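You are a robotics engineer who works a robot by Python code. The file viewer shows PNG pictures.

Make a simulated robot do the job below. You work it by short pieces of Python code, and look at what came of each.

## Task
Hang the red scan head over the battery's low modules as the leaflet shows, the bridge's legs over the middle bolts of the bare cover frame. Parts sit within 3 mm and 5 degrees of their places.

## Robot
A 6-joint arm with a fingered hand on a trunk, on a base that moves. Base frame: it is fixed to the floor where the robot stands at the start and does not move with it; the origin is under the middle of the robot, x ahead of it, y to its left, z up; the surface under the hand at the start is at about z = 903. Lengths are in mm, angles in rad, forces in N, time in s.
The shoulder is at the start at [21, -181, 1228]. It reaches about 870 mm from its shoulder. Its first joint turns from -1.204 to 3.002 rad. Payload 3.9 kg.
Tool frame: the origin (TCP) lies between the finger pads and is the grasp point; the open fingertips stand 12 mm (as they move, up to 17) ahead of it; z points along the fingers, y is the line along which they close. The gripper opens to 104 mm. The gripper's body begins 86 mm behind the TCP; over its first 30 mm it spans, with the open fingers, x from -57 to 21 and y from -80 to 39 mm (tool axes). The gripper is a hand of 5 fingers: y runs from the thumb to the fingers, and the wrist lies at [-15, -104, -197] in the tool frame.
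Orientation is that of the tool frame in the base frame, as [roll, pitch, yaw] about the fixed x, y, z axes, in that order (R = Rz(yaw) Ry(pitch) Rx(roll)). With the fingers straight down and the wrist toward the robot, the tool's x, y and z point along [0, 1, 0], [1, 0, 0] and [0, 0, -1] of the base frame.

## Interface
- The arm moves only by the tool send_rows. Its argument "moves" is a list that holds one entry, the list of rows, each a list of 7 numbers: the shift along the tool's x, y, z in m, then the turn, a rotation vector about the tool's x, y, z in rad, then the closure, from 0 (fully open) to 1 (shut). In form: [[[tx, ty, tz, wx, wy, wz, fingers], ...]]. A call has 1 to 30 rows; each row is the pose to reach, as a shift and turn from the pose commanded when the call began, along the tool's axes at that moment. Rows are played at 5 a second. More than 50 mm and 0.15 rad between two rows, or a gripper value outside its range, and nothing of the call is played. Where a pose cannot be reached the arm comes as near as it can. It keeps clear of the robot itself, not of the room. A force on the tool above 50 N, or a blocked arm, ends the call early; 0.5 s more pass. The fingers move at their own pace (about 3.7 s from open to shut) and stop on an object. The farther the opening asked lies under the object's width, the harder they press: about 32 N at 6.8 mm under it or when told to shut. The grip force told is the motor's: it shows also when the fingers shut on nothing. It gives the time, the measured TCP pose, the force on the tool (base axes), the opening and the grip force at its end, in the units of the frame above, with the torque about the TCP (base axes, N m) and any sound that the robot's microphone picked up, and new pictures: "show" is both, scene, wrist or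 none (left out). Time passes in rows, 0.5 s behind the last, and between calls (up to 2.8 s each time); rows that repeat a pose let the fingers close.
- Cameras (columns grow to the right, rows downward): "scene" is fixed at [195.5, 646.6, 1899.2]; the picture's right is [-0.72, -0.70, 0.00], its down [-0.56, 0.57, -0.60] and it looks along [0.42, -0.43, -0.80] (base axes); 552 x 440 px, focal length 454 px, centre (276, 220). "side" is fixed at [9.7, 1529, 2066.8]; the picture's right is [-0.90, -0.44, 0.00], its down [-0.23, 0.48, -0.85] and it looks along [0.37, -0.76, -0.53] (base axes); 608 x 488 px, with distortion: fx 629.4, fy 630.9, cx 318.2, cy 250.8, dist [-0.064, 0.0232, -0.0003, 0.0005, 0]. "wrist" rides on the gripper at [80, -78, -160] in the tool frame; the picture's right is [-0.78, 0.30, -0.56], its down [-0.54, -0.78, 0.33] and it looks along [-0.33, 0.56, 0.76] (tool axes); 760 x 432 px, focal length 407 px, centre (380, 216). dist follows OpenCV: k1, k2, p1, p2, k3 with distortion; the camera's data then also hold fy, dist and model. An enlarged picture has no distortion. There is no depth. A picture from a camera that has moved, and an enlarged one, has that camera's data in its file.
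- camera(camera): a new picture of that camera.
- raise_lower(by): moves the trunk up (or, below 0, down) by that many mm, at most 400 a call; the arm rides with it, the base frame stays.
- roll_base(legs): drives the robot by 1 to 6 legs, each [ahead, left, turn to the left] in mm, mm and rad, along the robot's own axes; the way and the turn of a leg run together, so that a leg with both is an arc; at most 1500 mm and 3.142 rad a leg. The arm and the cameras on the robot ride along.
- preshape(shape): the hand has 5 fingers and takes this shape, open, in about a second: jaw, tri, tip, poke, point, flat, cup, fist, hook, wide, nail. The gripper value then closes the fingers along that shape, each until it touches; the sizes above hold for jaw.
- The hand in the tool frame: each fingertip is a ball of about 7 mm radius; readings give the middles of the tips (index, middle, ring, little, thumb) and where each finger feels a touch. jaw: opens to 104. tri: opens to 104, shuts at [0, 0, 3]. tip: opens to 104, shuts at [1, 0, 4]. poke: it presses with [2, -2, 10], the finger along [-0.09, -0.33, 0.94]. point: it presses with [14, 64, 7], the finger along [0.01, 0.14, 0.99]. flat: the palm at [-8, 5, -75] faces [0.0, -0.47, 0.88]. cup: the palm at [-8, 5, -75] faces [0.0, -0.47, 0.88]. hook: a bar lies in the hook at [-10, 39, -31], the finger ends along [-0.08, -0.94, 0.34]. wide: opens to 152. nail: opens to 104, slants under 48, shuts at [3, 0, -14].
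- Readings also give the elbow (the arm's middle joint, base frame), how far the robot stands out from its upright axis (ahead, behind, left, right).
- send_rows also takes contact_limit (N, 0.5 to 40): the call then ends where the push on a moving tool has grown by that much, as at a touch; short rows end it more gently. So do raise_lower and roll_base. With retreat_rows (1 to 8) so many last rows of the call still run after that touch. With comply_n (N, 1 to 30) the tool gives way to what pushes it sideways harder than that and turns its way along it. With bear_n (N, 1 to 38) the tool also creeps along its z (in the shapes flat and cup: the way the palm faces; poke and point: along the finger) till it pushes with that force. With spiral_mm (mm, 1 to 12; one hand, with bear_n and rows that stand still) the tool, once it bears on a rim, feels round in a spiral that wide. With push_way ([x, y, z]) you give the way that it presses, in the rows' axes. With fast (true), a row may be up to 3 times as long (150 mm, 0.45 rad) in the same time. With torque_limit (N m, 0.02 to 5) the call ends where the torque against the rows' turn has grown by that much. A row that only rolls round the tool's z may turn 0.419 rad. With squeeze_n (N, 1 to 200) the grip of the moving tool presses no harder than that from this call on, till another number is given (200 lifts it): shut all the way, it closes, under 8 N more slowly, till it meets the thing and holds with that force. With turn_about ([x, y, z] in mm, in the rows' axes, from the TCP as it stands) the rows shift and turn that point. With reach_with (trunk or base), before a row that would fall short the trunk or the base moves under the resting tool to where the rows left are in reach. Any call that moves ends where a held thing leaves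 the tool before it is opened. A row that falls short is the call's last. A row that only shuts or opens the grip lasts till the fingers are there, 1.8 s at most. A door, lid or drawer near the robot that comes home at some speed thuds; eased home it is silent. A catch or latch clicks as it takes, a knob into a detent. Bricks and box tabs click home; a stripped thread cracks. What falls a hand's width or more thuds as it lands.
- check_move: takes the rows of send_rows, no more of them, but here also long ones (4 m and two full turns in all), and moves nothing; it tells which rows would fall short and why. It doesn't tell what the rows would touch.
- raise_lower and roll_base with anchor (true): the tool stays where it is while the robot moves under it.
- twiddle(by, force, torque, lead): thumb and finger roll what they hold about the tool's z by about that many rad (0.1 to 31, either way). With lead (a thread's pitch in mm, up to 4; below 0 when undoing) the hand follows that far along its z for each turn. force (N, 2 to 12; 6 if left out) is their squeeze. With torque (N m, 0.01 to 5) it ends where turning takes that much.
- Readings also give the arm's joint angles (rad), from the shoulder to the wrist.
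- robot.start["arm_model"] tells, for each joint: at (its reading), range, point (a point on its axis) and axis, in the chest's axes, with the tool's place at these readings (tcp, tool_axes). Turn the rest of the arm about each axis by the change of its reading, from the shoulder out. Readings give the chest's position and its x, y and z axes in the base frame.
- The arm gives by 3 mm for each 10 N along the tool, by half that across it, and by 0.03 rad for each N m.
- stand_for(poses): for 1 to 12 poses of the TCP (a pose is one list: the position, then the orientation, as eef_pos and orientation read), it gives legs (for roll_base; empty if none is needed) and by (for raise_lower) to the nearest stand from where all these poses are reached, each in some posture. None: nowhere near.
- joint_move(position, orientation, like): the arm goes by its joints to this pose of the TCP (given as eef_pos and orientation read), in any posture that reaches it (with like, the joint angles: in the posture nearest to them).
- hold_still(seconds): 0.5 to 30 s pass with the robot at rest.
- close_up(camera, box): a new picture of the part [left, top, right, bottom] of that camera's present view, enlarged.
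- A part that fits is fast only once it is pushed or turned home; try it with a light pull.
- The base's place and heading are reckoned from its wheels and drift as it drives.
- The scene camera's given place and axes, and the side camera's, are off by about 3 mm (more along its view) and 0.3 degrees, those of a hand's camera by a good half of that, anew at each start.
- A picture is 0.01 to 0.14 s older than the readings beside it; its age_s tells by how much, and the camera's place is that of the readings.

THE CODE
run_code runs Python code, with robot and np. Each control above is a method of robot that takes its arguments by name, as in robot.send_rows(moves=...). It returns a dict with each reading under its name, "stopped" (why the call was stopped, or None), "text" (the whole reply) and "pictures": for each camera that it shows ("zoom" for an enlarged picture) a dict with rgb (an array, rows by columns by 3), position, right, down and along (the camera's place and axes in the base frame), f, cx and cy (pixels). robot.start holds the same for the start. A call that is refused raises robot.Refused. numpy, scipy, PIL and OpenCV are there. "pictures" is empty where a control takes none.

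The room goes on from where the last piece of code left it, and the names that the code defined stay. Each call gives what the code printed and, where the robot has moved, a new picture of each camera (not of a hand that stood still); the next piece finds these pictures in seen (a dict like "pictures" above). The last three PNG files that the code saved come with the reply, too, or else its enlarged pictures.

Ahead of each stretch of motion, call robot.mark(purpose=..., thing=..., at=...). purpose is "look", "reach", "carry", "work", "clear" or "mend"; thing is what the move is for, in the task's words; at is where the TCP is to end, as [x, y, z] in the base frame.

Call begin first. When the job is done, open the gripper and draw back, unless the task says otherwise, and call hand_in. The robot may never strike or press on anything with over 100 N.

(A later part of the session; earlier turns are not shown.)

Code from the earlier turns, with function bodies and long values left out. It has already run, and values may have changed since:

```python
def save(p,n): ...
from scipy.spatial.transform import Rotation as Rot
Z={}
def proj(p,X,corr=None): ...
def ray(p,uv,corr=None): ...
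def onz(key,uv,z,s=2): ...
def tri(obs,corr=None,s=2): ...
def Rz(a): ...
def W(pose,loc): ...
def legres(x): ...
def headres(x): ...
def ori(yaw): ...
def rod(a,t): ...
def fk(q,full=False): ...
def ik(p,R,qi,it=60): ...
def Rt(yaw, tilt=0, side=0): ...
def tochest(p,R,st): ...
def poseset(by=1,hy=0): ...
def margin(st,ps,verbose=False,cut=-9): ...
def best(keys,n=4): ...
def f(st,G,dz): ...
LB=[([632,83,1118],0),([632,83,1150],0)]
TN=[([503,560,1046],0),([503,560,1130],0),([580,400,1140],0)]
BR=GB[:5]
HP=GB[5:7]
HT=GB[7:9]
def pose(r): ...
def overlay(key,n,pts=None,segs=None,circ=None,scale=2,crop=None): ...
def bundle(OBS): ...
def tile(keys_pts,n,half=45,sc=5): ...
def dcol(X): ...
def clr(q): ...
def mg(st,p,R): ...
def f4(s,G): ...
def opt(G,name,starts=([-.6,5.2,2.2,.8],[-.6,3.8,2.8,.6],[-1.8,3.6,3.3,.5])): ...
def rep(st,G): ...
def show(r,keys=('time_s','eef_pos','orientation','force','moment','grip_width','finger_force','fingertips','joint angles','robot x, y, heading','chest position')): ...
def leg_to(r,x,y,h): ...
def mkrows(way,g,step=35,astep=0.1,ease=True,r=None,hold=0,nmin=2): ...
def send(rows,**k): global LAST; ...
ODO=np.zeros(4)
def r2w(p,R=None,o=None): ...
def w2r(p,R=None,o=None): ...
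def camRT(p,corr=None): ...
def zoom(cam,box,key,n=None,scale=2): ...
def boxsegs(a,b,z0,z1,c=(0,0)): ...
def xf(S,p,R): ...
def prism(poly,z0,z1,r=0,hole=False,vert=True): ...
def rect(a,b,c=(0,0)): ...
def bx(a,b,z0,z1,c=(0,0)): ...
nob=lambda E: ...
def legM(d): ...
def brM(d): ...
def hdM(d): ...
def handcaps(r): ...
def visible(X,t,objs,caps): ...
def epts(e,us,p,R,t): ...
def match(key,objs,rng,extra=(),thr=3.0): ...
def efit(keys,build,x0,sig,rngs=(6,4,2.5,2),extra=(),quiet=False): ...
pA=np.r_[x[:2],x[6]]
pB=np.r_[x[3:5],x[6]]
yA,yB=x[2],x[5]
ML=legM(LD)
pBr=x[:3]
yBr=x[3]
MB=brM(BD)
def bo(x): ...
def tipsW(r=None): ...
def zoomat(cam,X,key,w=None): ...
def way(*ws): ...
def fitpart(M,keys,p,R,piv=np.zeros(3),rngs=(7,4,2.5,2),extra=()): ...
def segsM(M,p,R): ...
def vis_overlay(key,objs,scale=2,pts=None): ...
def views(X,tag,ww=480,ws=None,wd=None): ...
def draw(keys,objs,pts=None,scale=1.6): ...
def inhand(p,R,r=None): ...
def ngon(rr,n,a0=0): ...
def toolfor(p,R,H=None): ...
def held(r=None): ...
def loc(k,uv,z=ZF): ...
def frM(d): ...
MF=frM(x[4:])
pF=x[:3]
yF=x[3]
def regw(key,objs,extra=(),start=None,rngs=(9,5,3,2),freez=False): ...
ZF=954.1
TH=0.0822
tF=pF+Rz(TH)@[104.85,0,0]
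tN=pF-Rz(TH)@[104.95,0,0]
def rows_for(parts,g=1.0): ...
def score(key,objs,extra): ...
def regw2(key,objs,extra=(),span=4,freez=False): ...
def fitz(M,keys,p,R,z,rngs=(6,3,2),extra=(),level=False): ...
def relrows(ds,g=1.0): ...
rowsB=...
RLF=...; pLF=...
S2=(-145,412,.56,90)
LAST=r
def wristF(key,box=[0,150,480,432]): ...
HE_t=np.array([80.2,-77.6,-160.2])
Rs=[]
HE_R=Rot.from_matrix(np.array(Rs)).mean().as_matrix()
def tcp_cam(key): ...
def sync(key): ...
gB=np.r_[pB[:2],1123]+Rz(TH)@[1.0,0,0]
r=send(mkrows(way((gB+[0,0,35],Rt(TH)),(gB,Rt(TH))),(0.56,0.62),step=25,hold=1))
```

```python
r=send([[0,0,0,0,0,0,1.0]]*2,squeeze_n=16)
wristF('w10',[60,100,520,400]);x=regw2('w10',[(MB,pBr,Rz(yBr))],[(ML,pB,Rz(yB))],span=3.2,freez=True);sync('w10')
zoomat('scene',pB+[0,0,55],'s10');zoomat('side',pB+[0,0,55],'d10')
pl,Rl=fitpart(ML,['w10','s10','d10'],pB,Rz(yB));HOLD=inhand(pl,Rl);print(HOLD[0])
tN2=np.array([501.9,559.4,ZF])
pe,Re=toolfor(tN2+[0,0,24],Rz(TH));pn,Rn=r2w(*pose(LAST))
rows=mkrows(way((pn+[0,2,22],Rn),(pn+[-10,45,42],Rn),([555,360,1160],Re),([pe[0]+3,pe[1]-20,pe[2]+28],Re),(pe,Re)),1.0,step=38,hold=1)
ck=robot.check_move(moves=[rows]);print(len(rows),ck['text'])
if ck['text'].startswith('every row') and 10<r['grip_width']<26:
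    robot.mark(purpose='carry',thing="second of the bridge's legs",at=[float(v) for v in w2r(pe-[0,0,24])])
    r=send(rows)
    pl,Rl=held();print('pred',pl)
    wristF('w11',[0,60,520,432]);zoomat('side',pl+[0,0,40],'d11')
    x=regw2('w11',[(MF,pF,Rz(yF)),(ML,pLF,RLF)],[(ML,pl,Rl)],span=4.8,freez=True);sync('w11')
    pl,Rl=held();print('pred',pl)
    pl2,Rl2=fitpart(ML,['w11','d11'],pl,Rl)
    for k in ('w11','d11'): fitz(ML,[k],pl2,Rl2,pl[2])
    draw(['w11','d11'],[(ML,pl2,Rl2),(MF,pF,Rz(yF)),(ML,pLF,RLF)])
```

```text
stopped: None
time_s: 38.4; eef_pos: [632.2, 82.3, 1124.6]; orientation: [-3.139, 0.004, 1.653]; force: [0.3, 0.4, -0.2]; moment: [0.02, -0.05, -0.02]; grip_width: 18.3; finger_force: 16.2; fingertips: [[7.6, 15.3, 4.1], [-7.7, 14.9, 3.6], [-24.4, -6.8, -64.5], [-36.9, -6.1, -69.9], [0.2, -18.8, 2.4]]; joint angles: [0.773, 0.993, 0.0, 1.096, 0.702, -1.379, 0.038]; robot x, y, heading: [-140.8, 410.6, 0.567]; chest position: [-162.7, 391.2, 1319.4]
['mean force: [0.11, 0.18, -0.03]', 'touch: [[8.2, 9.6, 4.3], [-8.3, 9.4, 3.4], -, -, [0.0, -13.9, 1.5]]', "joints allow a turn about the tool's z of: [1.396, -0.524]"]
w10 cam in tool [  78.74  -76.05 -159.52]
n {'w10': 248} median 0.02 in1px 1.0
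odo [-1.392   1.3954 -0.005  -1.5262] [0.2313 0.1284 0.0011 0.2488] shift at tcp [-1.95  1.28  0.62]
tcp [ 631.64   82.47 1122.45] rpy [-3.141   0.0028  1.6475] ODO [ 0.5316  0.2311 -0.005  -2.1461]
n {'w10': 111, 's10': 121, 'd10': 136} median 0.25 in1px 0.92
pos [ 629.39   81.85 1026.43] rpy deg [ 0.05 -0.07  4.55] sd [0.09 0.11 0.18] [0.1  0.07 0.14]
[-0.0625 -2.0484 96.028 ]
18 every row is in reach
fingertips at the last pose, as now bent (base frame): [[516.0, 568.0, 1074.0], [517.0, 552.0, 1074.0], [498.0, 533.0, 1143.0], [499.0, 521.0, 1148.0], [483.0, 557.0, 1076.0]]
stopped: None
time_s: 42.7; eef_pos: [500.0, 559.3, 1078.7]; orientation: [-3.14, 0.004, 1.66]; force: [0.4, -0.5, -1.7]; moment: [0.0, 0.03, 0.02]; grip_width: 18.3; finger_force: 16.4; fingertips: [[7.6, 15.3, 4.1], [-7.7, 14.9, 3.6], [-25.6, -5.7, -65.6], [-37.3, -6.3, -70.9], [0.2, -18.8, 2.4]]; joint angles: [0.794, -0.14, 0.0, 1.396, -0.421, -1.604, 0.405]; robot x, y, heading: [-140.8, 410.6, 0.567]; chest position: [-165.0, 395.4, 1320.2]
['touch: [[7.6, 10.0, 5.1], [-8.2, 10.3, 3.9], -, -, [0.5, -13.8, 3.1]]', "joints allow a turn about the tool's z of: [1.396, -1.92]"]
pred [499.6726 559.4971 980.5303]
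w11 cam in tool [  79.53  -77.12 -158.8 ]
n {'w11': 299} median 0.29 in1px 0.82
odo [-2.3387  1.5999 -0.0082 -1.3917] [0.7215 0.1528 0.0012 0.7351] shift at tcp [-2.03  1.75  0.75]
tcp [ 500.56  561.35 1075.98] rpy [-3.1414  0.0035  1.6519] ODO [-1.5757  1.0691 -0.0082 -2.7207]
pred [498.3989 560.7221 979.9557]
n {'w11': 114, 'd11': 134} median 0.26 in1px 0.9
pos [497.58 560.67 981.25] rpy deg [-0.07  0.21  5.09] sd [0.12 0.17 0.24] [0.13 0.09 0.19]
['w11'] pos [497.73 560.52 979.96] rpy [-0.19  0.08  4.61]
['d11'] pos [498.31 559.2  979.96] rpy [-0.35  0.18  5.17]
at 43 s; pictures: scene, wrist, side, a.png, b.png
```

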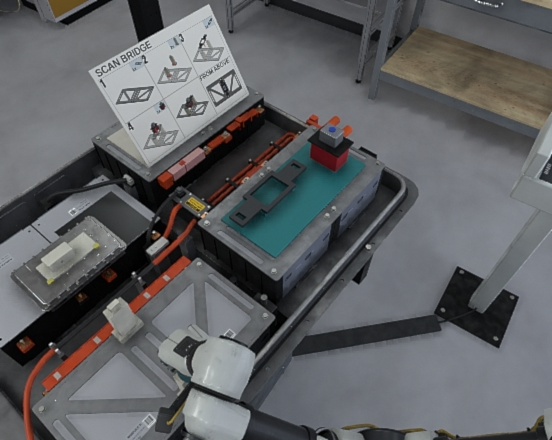

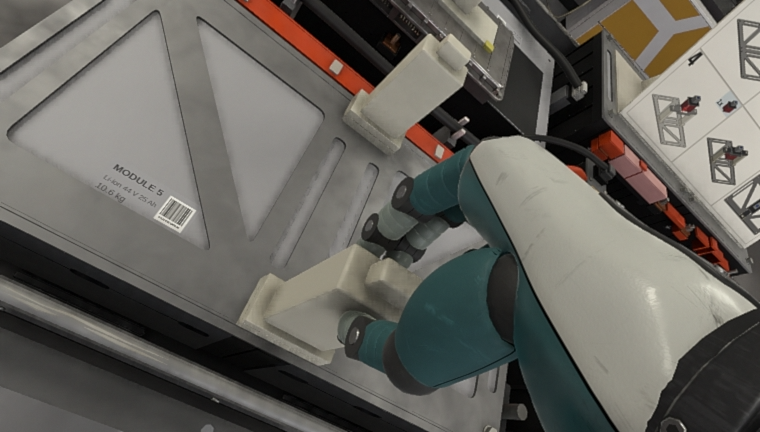

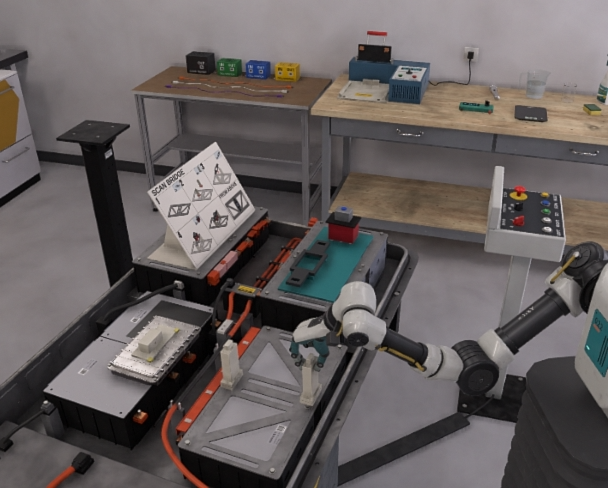

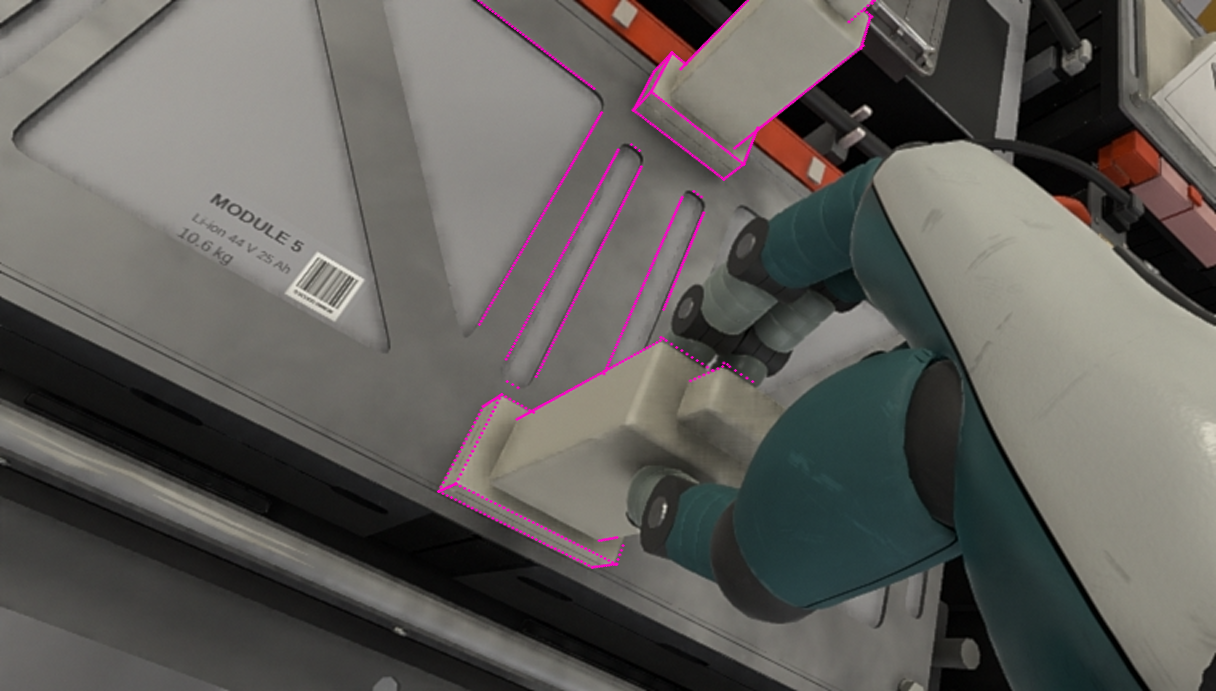

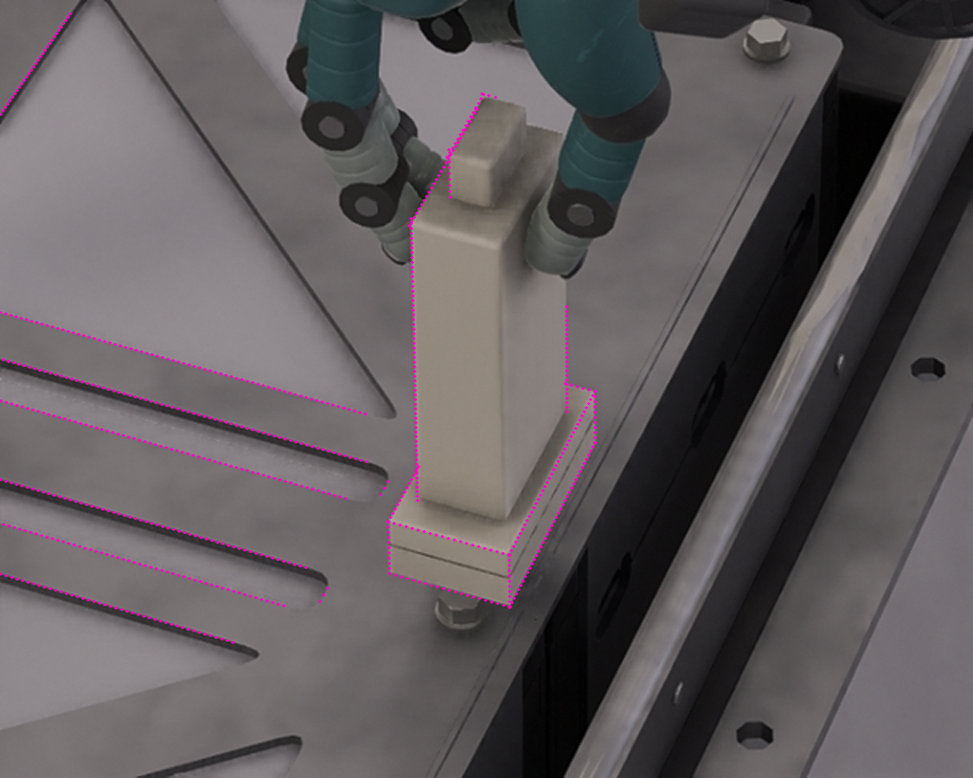

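```python
HOLD=inhand(np.array([497.9,560.1,980.6]),Rot.from_euler('xyz',[-.15,.25,5.0],degrees=True).as_matrix())
rows=rows_for([(tN2+[-1.5,0,23.5],Rz(TH))]+[(tN2+[0,0,h],Rz(TH)) for h in (19,14.5,11,8.5,7,5.5,3.5,1.5)])
r=send(rows,contact_limit=4)
def measure_leg(tag):
    pl,Rl=held();print('pred',pl)
    wristF('w'+tag,[0,60,520,432]);zoomat('side',pl+[0,0,45],'d'+tag)
    regw2('w'+tag,[(MF,pF,Rz(yF)),(ML,pLF,RLF)],[(ML,pl,Rl)],span=3.2,freez=True)
    pl2,Rl2=fitpart(ML,['w'+tag,'d'+tag],pl,Rl)
    for z in (ZF,ZF+1.5):
        for k in ('w'+tag,'d'+tag): fitz(ML,[k],pl2,Rl2,z)
    draw(['w'+tag,'d'+tag],[(ML,tN2,Rz(TH)),(MF,pF,Rz(yF))])
measure_leg('12')
```

```text
stopped: None
time_s: 44.9; eef_pos: [505.0, 557.6, 1053.7]; orientation: [3.135, -0.002, 1.651]; force: [0.6, 0.5, -1.3]; moment: [-0.02, -0.02, 0.03]; grip_width: 18.0; finger_force: 16.2; fingertips: [[9.3, 13.8, 4.2], [-7.7, 14.9, 3.6], [-25.0, -4.2, -64.4], [-37.3, -6.3, -70.9], [0.2, -18.8, 2.4]]; joint angles: [0.759, -0.129, 0.0, 1.37, -0.414, -1.541, 0.435]; robot x, y, heading: [-140.8, 410.6, 0.567]; chest position: [-165.0, 395.4, 1320.2]
['touch: [[8.8, 10.2, 4.8], [-7.1, 10.5, 4.5], -, -, [0.2, -13.8, 2.3]]', "joints allow a turn about the tool's z of: [1.396, -1.92]"]
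pred [503.6124 559.01   955.5763]
w12 cam in tool [  80.36  -76.18 -159.65]
n {'w12': 261} median 0.28 in1px 0.88
odo [-2.0122  0.5774 -0.0072 -1.5579] [0.6546 0.1462 0.0013 0.621 ] shift at tcp [-0.7  -0.61  1.16]
n {'w12': 109, 'd12': 132} median 0.25 in1px 0.91
pos [503.23 560.54 956.89] rpy deg [ 0.76 -0.25  6.28] sd [0.11 0.15 0.24] [0.13 0.08 0.17]
['w12'] pos [504.03 560.14 954.1 ] rpy [ 0.98 -0.04  6.02]
['d12'] pos [504.4  558.04 954.1 ] rpy [ 0.78 -0.13  6.25]
['w12'] pos [503.67 560.37 955.6 ] rpy [ 0.79 -0.29  6.09]
['d12'] pos [503.76 559.28 955.6 ] rpy [ 0.69 -0.18  6.26]
at 45 s; pictures: scene, wrist, side, a.png, b.png
```

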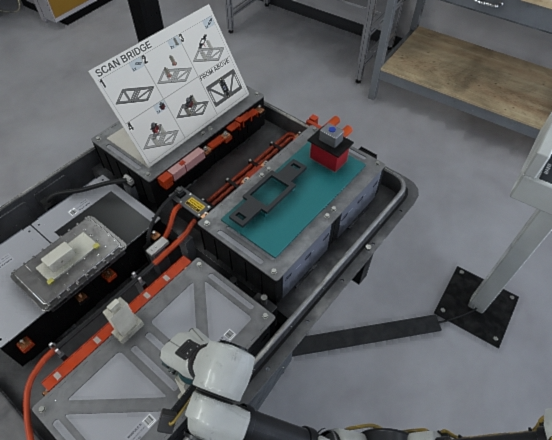

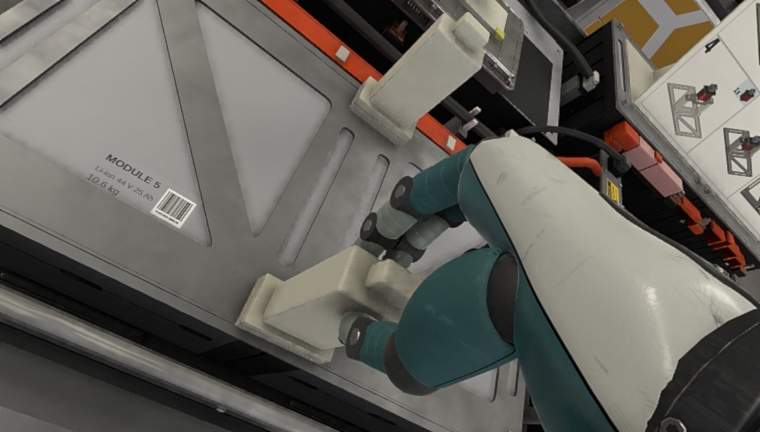

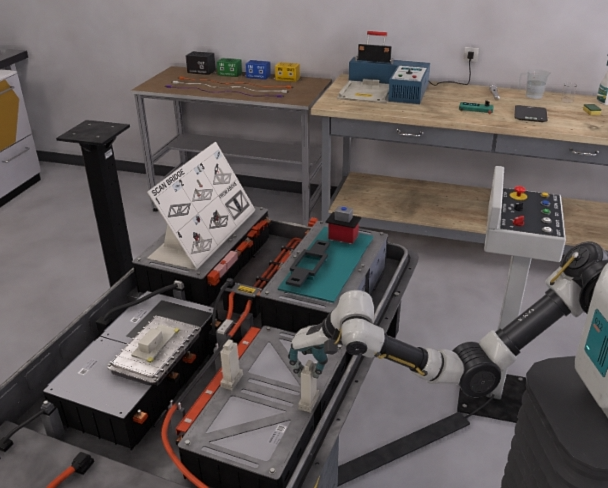

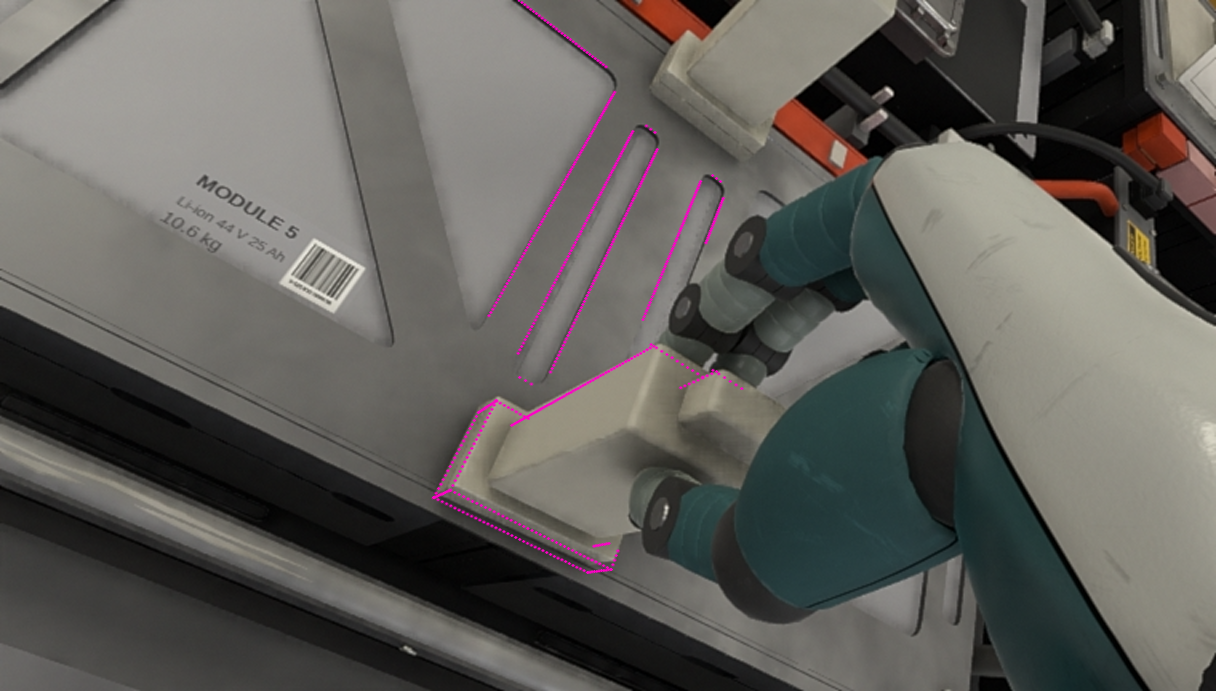

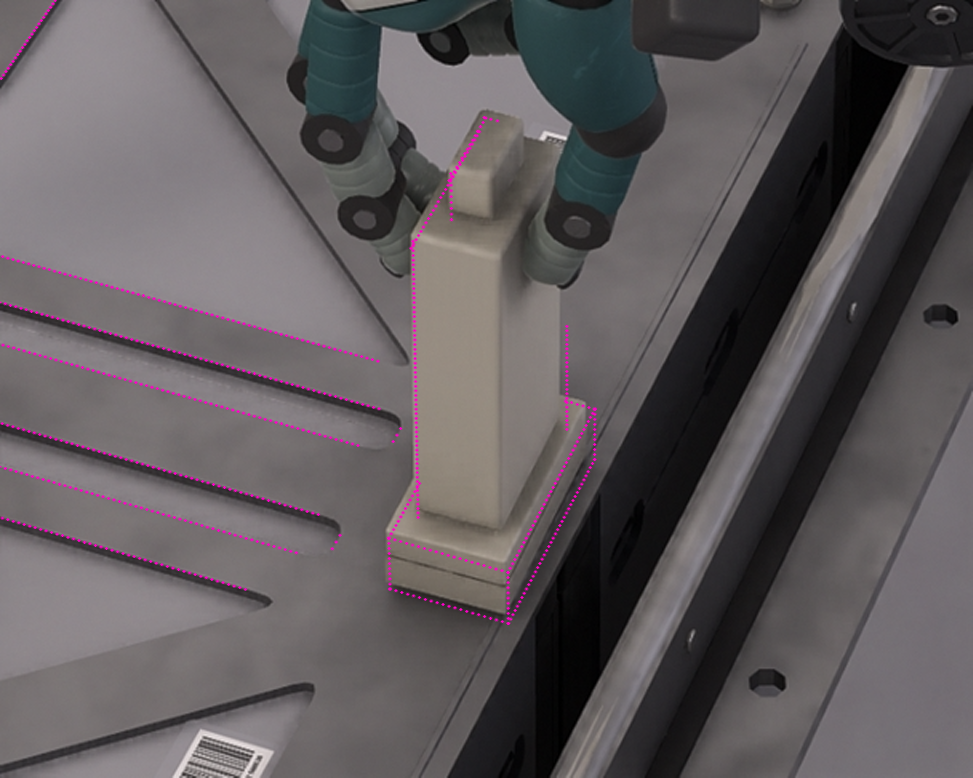

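```python
HOLD=inhand(np.array([503.45,560.1,956.2]),Rot.from_euler('xyz',[.75,-.15,6.2],degrees=True).as_matrix())
rows=rows_for([(tN2+[0,0,h],Rz(TH)) for h in (1.8,0.8,-0.3,-1.2)])
r=send(rows,contact_limit=5)
measure_leg('13')
```

```text
stopped: None
time_s: 46.2; eef_pos: [503.5, 556.8, 1051.1]; orientation: [3.139, 0.013, 1.629]; force: [-0.3, -0.2, -0.6]; moment: [0.02, 0.01, -0.02]; grip_width: 18.1; finger_force: 15.9; fingertips: [[9.3, 13.8, 4.2], [-9.4, 15.1, 4.0], [-25.0, -4.2, -64.4], [-37.3, -6.3, -70.9], [-0.4, -19.6, 2.8]]; joint angles: [0.759, -0.138, 0.0, 1.354, -0.445, -1.541, 0.45]; robot x, y, heading: [-140.8, 410.6, 0.567]; chest position: [-165.2, 395.3, 1320.2]
['touch: [[8.9, 9.8, 4.2], [-8.9, 10.6, 3.8], -, -, [-0.9, -14.8, 2.4]]', "joints allow a turn about the tool's z of: [1.222, -1.92]"]
pred [501.6473 557.9195 953.61  ]
w13 cam in tool [  81.74  -76.14 -158.87]
n {'w13': 262} median 0.26 in1px 0.91
odo [-2.131   0.2274 -0.0063 -0.942 ] [0.6117 0.1446 0.0012 0.574 ] shift at tcp [-1.05 -1.06  1.78]
n {'w13': 111, 'd13': 133} median 0.26 in1px 0.92
pos [501.81 559.21 954.3 ] rpy deg [-0.2  -0.37  3.85] sd [0.12 0.15 0.24] [0.13 0.08 0.19]
['w13'] pos [502.08 559.18 954.1 ] rpy [-0.26 -0.6   3.72]
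['d13'] pos [501.83 558.98 954.1 ] rpy [-0.18 -0.3   3.8 ]
['w13'] pos [501.68 559.43 955.6 ] rpy [-0.46 -0.86  3.74]
['d13'] pos [501.21 560.19 955.6 ] rpy [-0.29 -0.36  3.8 ]
at 46 s; pictures: scene, wrist, side, a.png, b.png
```

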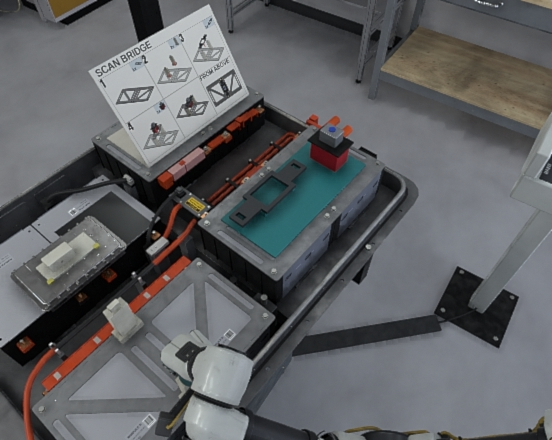

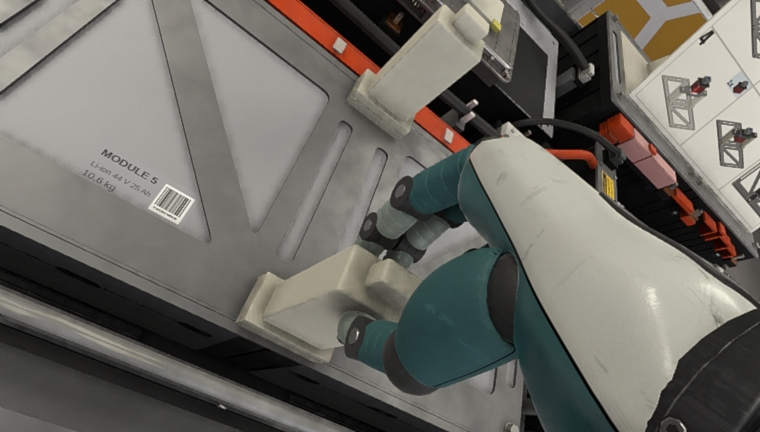

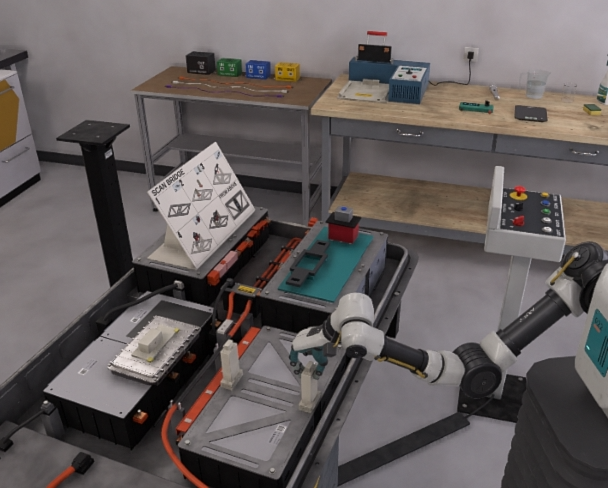

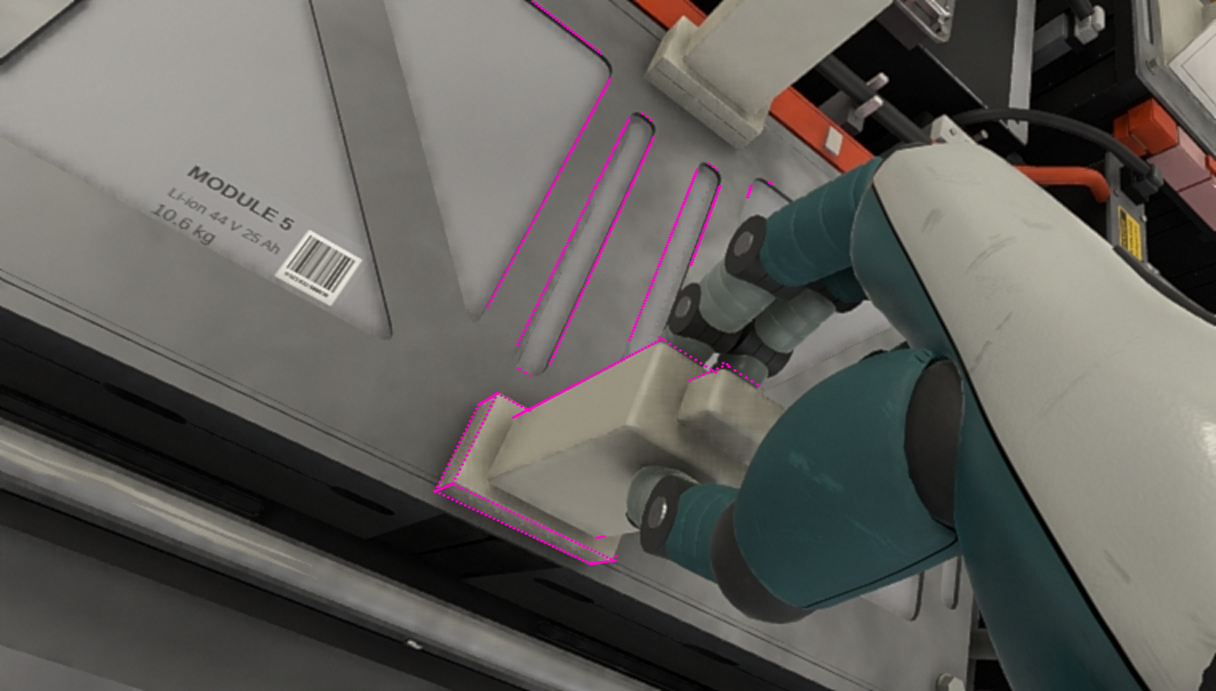

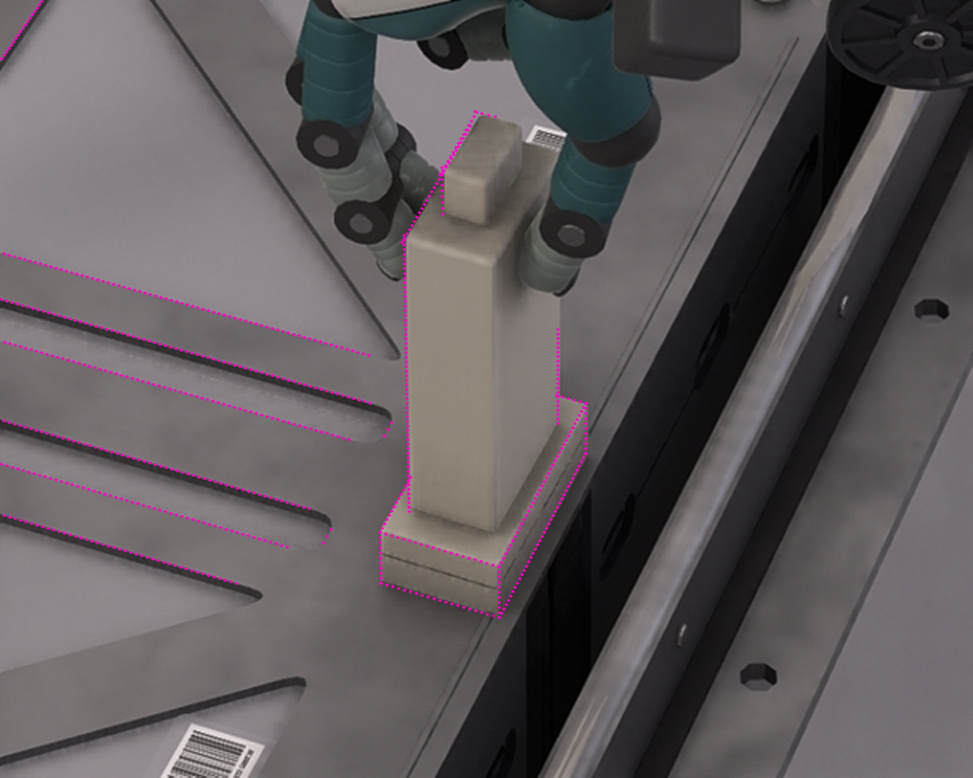

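```python
S3=(-50,378,.555,90);rep(S3,BR+HP+HT)
ODO[:]=[-1.5,0.8,-0.005,-1.6]
gBr=np.r_[pBr[:2],1048.8]+Rz(TH)@[0.8,0,0]
b=np.array(LAST['robot x, y, heading']);dh=S3[2]-b[2]
pr,Rr=w2r(gBr+[0,0,58],Rt(TH));pre=np.r_[b[:2],0]+Rz(-dh)@(pr-np.r_[S3[:2],0]);Rpre=Rz(-dh)@Rr;print(pre)
pn,Rn=pose(LAST)
rows=mkrows([(pn+[0,0,35],Rn),(pn+[2,-4,66],Rn),([535,470,1135],Rpre),(pre,Rpre)],0.56,step=42)
for i,rw in enumerate(rows): rw[6]=float(np.clip(0.56-0.06*max(0,i-2),0.02,1))
ck=robot.check_move(moves=[rows]);print(len(rows),ck['text'])
robot.mark(purpose='clear',thing="second of the bridge's legs",at=[float(v) for v in pn])
r=send([[0,0,0,0,0,0,0.56]])
if r['grip_width']>40 and ck['text'].startswith('every row'):
    robot.mark(purpose='reach',thing="bridge",at=[float(v) for v in w2r(gBr)])
    r=send(rows)
    if not r['stopped']:
        r=robot.roll_base(legs=[leg_to(LAST,*S3[:3])]);LAST=r;show(r)
    zoomat('scene',tN+[0,0,55],'s14');zoomat('side',tN+[0,0,55],'d14')
    pLN,RLN=fitpart(ML,['s14','d14'],tN,Rz(TH));print(tN)
    wristF('w14',[60,60,560,432]);x=regw2('w14',[(MB,pBr,Rz(yBr))],span=7.2,freez=True);sync('w14')
    draw(['s14','d14','w14'],[(ML,pLN,RLN),(MB,pBr,Rz(yBr))])
```

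```text
(-50, 378, 0.555, 90) [0.4, 0.41, 0.24, 0.25, 0.37, 0.19, 0.24, 0.2, 0.2]
[ 632.3736  170.8669 1108.4   ]
14 every row is in reach
fingertips at the last pose, as now bent (base frame): [[645.0, 182.0, 1103.0], [648.0, 164.0, 1103.0], [630.0, 146.0, 1172.0], [629.0, 134.0, 1178.0], [613.0, 170.0, 1104.0]]
stopped: None
time_s: 47.7; eef_pos: [503.4, 556.9, 1050.8]; orientation: [3.14, 0.013, 1.628]; force: [0.5, 0.8, -0.6]; moment: [-0.01, 0.0, 0.0]; grip_width: 46.3; finger_force: 0.0; fingertips: [[8.2, 30.1, 3.9], [-8.6, 30.0, 4.4], [-25.4, -6.7, -55.8], [-37.0, -8.9, -62.8], [-0.1, -31.0, 3.2]]; joint angles: [0.759, -0.138, 0.0, 1.354, -0.445, -1.541, 0.45]; robot x, y, heading: [-140.8, 410.6, 0.567]; chest position: [-165.2, 395.4, 1320.2]
['mean force: [0.03, -0.27, 0.13]', "joints allow a turn about the tool's z of: [1.222, -1.92]"]
stopped: None
time_s: 51.0; eef_pos: [633.1, 171.0, 1107.7]; orientation: [-3.139, -0.002, 1.67]; force: [0.4, 0.1, -0.2]; moment: [0.03, 0.0, -0.02]; grip_width: 97.8; finger_force: 0.0; fingertips: [[9.3, 56.9, 3.1], [-8.2, 56.8, 3.8], [-25.4, -6.7, -55.8], [-36.0, -7.5, -62.0], [-0.4, -58.9, 2.1]]; joint angles: [0.75, 0.838, 0.0, 1.234, 0.559, -1.433, 0.162]; robot x, y, heading: [-140.8, 410.6, 0.567]; chest position: [-163.2, 391.1, 1320.0]
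["joints allow a turn about the tool's z of: [1.396, -0.698]"]
stopped: None
time_s: 52.9; eef_pos: [718.8, 131.7, 1107.3]; orientation: [3.142, -0.001, 1.659]; force: [0.1, 0.6, 0.6]; moment: [0.0, 0.0, 0.01]; grip_width: 97.9; finger_force: 0.0; fingertips: [[9.3, 56.9, 3.1], [-8.2, 56.8, 3.8], [-25.4, -6.7, -55.8], [-36.0, -7.5, -62.0], [-0.4, -58.9, 2.1]]; joint angles: [0.745, 0.84, 0.0, 1.244, 0.559, -1.435, 0.168]; robot x, y, heading: [-50.9, 377.1, 0.555]; chest position: [-73.3, 360.0, 1319.4]
n {'s14': 163, 'd14': 157} median 0.27 in1px 0.96
pos [501.88 558.95 953.79] rpy deg [ 0.1  -0.01  3.72] sd [0.08 0.07 0.18] [0.06 0.06 0.13]
[501.62   559.5259 954.0366]
w14 cam in tool [  79.78  -76.25 -160.79]
n {'w14': 259} median 0.01 in1px 0.98
odo [ 0.1816  0.3579 -0.0047 -2.2553] [0.1196 0.096  0.0008 0.225 ] shift at tcp [ 1.74 -0.41 -0.66]
tcp [ 719.85  131.33 1105.76] rpy [ 3.1403 -0.001   1.6545] ODO [ 1.8407  0.0924 -0.0047 -1.5401]
at 53 s; pictures: scene, wrist, side, a.png, b.png, c.png
```

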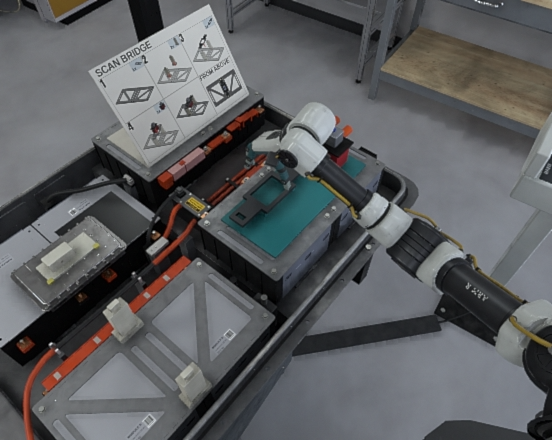

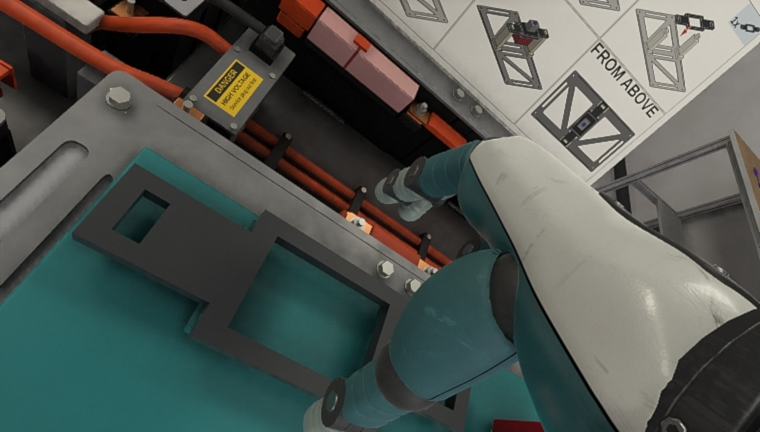

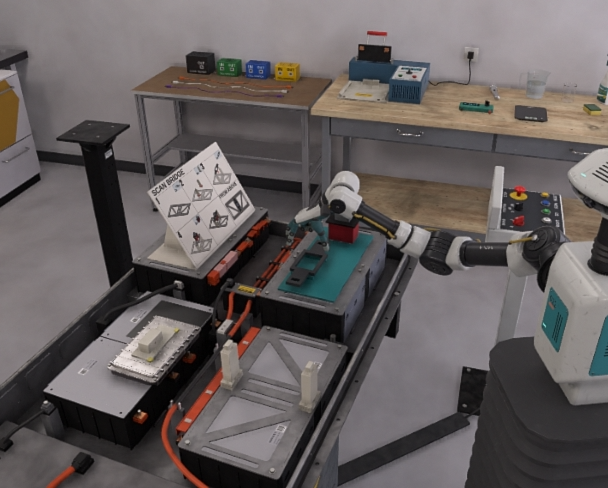

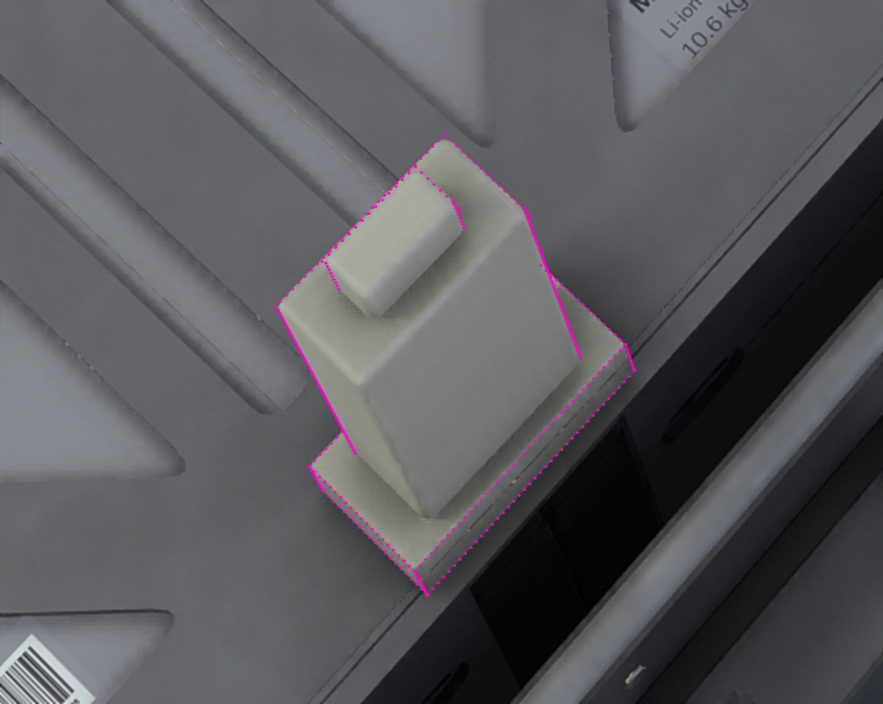

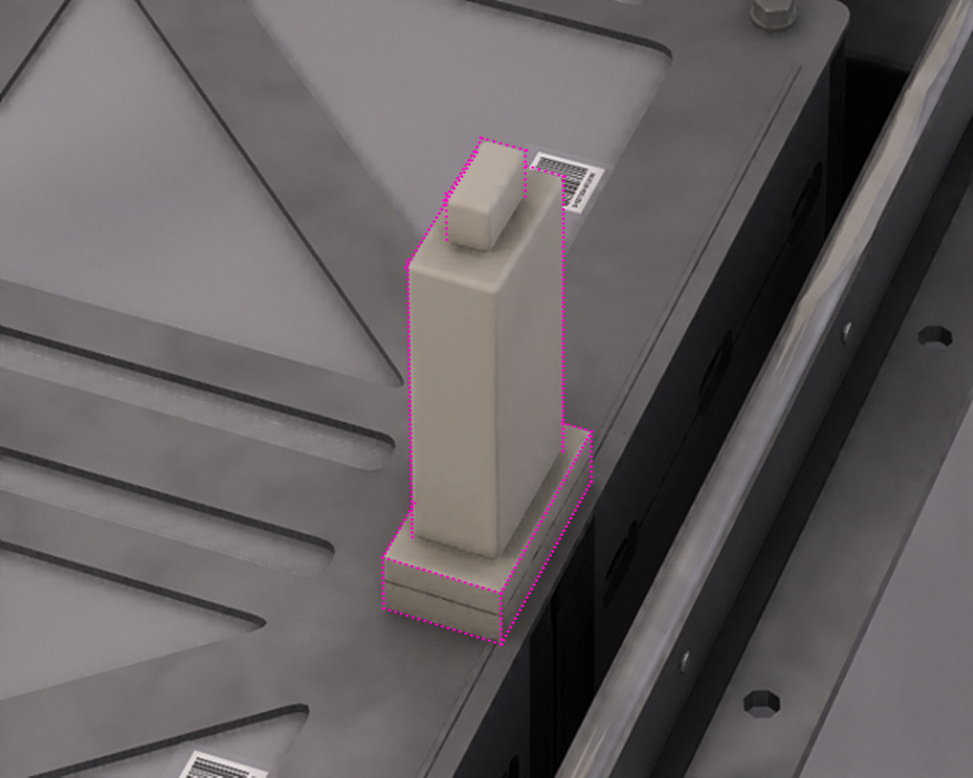

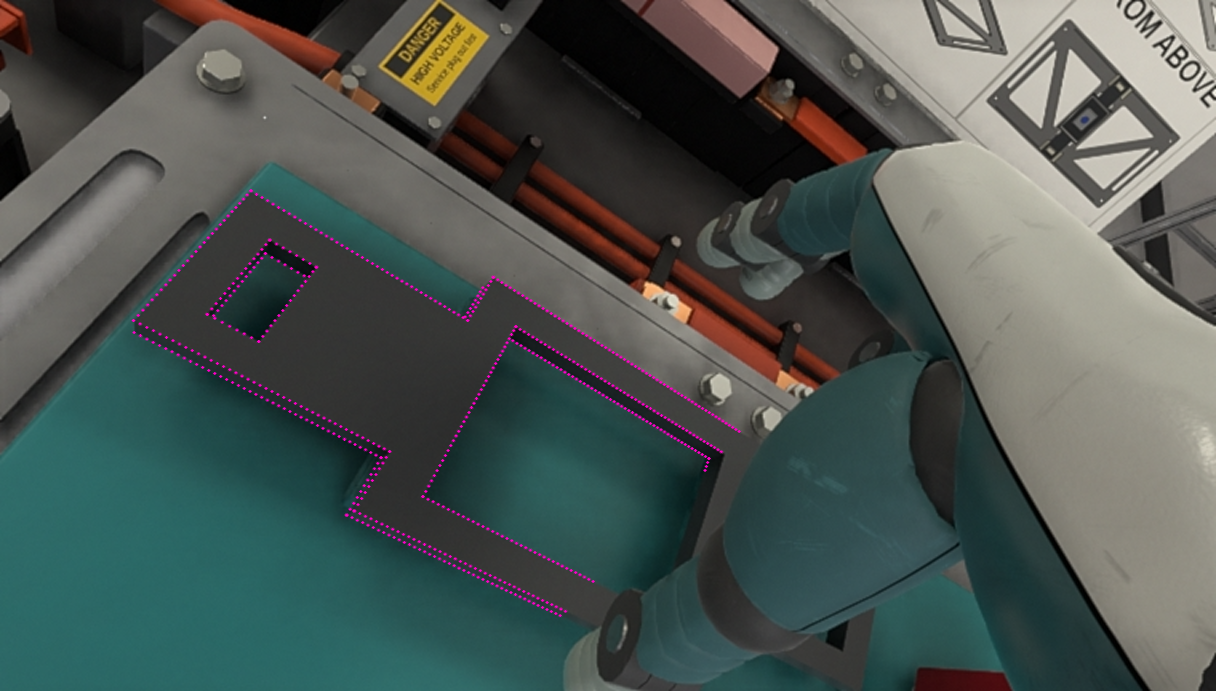

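```python
r=send(mkrows(way((gBr+[0,0,28],Rt(TH)),(gBr,Rt(TH))),(0.02,0.1),step=22,hold=1))
wristF('w15',[0,100,560,432]);x=regw2('w15',[(MB,pBr,Rz(yBr))],span=3.2,freez=True);sync('w15');TW=tipsW();print((TW-pBr)@Rz(TH))
zoomat('side',pBr,'d15');zoomat('scene',pBr,'s15')
for k,n in (('d15','a.png'),('s15','b.png')): overlay(k,n,circ=[(TW[0],7),(TW[1],7),(TW[4],8)],scale=2)
```

```text
stopped: None
time_s: 54.4; eef_pos: [717.4, 129.6, 1048.6]; orientation: [-3.14, -0.001, 1.659]; force: [-1.2, 0.0, 0.7]; moment: [-0.01, -0.04, -0.01]; grip_width: 94.2; finger_force: 0.1; fingertips: [[9.1, 54.8, 4.0], [-9.1, 53.4, 4.4], [-25.4, -6.7, -55.8], [-36.0, -7.5, -62.0], [-0.3, -53.6, 2.9]]; joint angles: [0.627, 0.827, 0.0, 1.223, 0.572, -1.306, 0.188]; robot x, y, heading: [-51.1, 377.2, 0.555]; chest position: [-73.4, 360.0, 1319.4]
["joints allow a turn about the tool's z of: [1.396, -0.698]"]
w15 cam in tool [  80.45  -77.18 -161.9 ]
n {'w15': 222} median 0.02 in1px 1.0
odo [ 1.34    0.3179 -0.0052 -2.0859] [0.101  0.0819 0.0007 0.14  ] shift at tcp [-0.58  0.18 -0.55]
tcp [ 718.07  129.94 1048.  ] rpy [-3.1386 -0.0023  1.6545] ODO [ 1.5445  0.843  -0.0052 -0.5999]
[[ 55.818    9.7702  -6.764 ]
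 [ 54.4329  -8.4306  -7.1799]
 [ -5.5571 -24.8421  53.0994]
 [ -6.3382 -35.449   59.29  ]
 [-52.572    0.2764  -5.5007]]
at 54 s; pictures: scene, wrist, side, a.png, b.png
```

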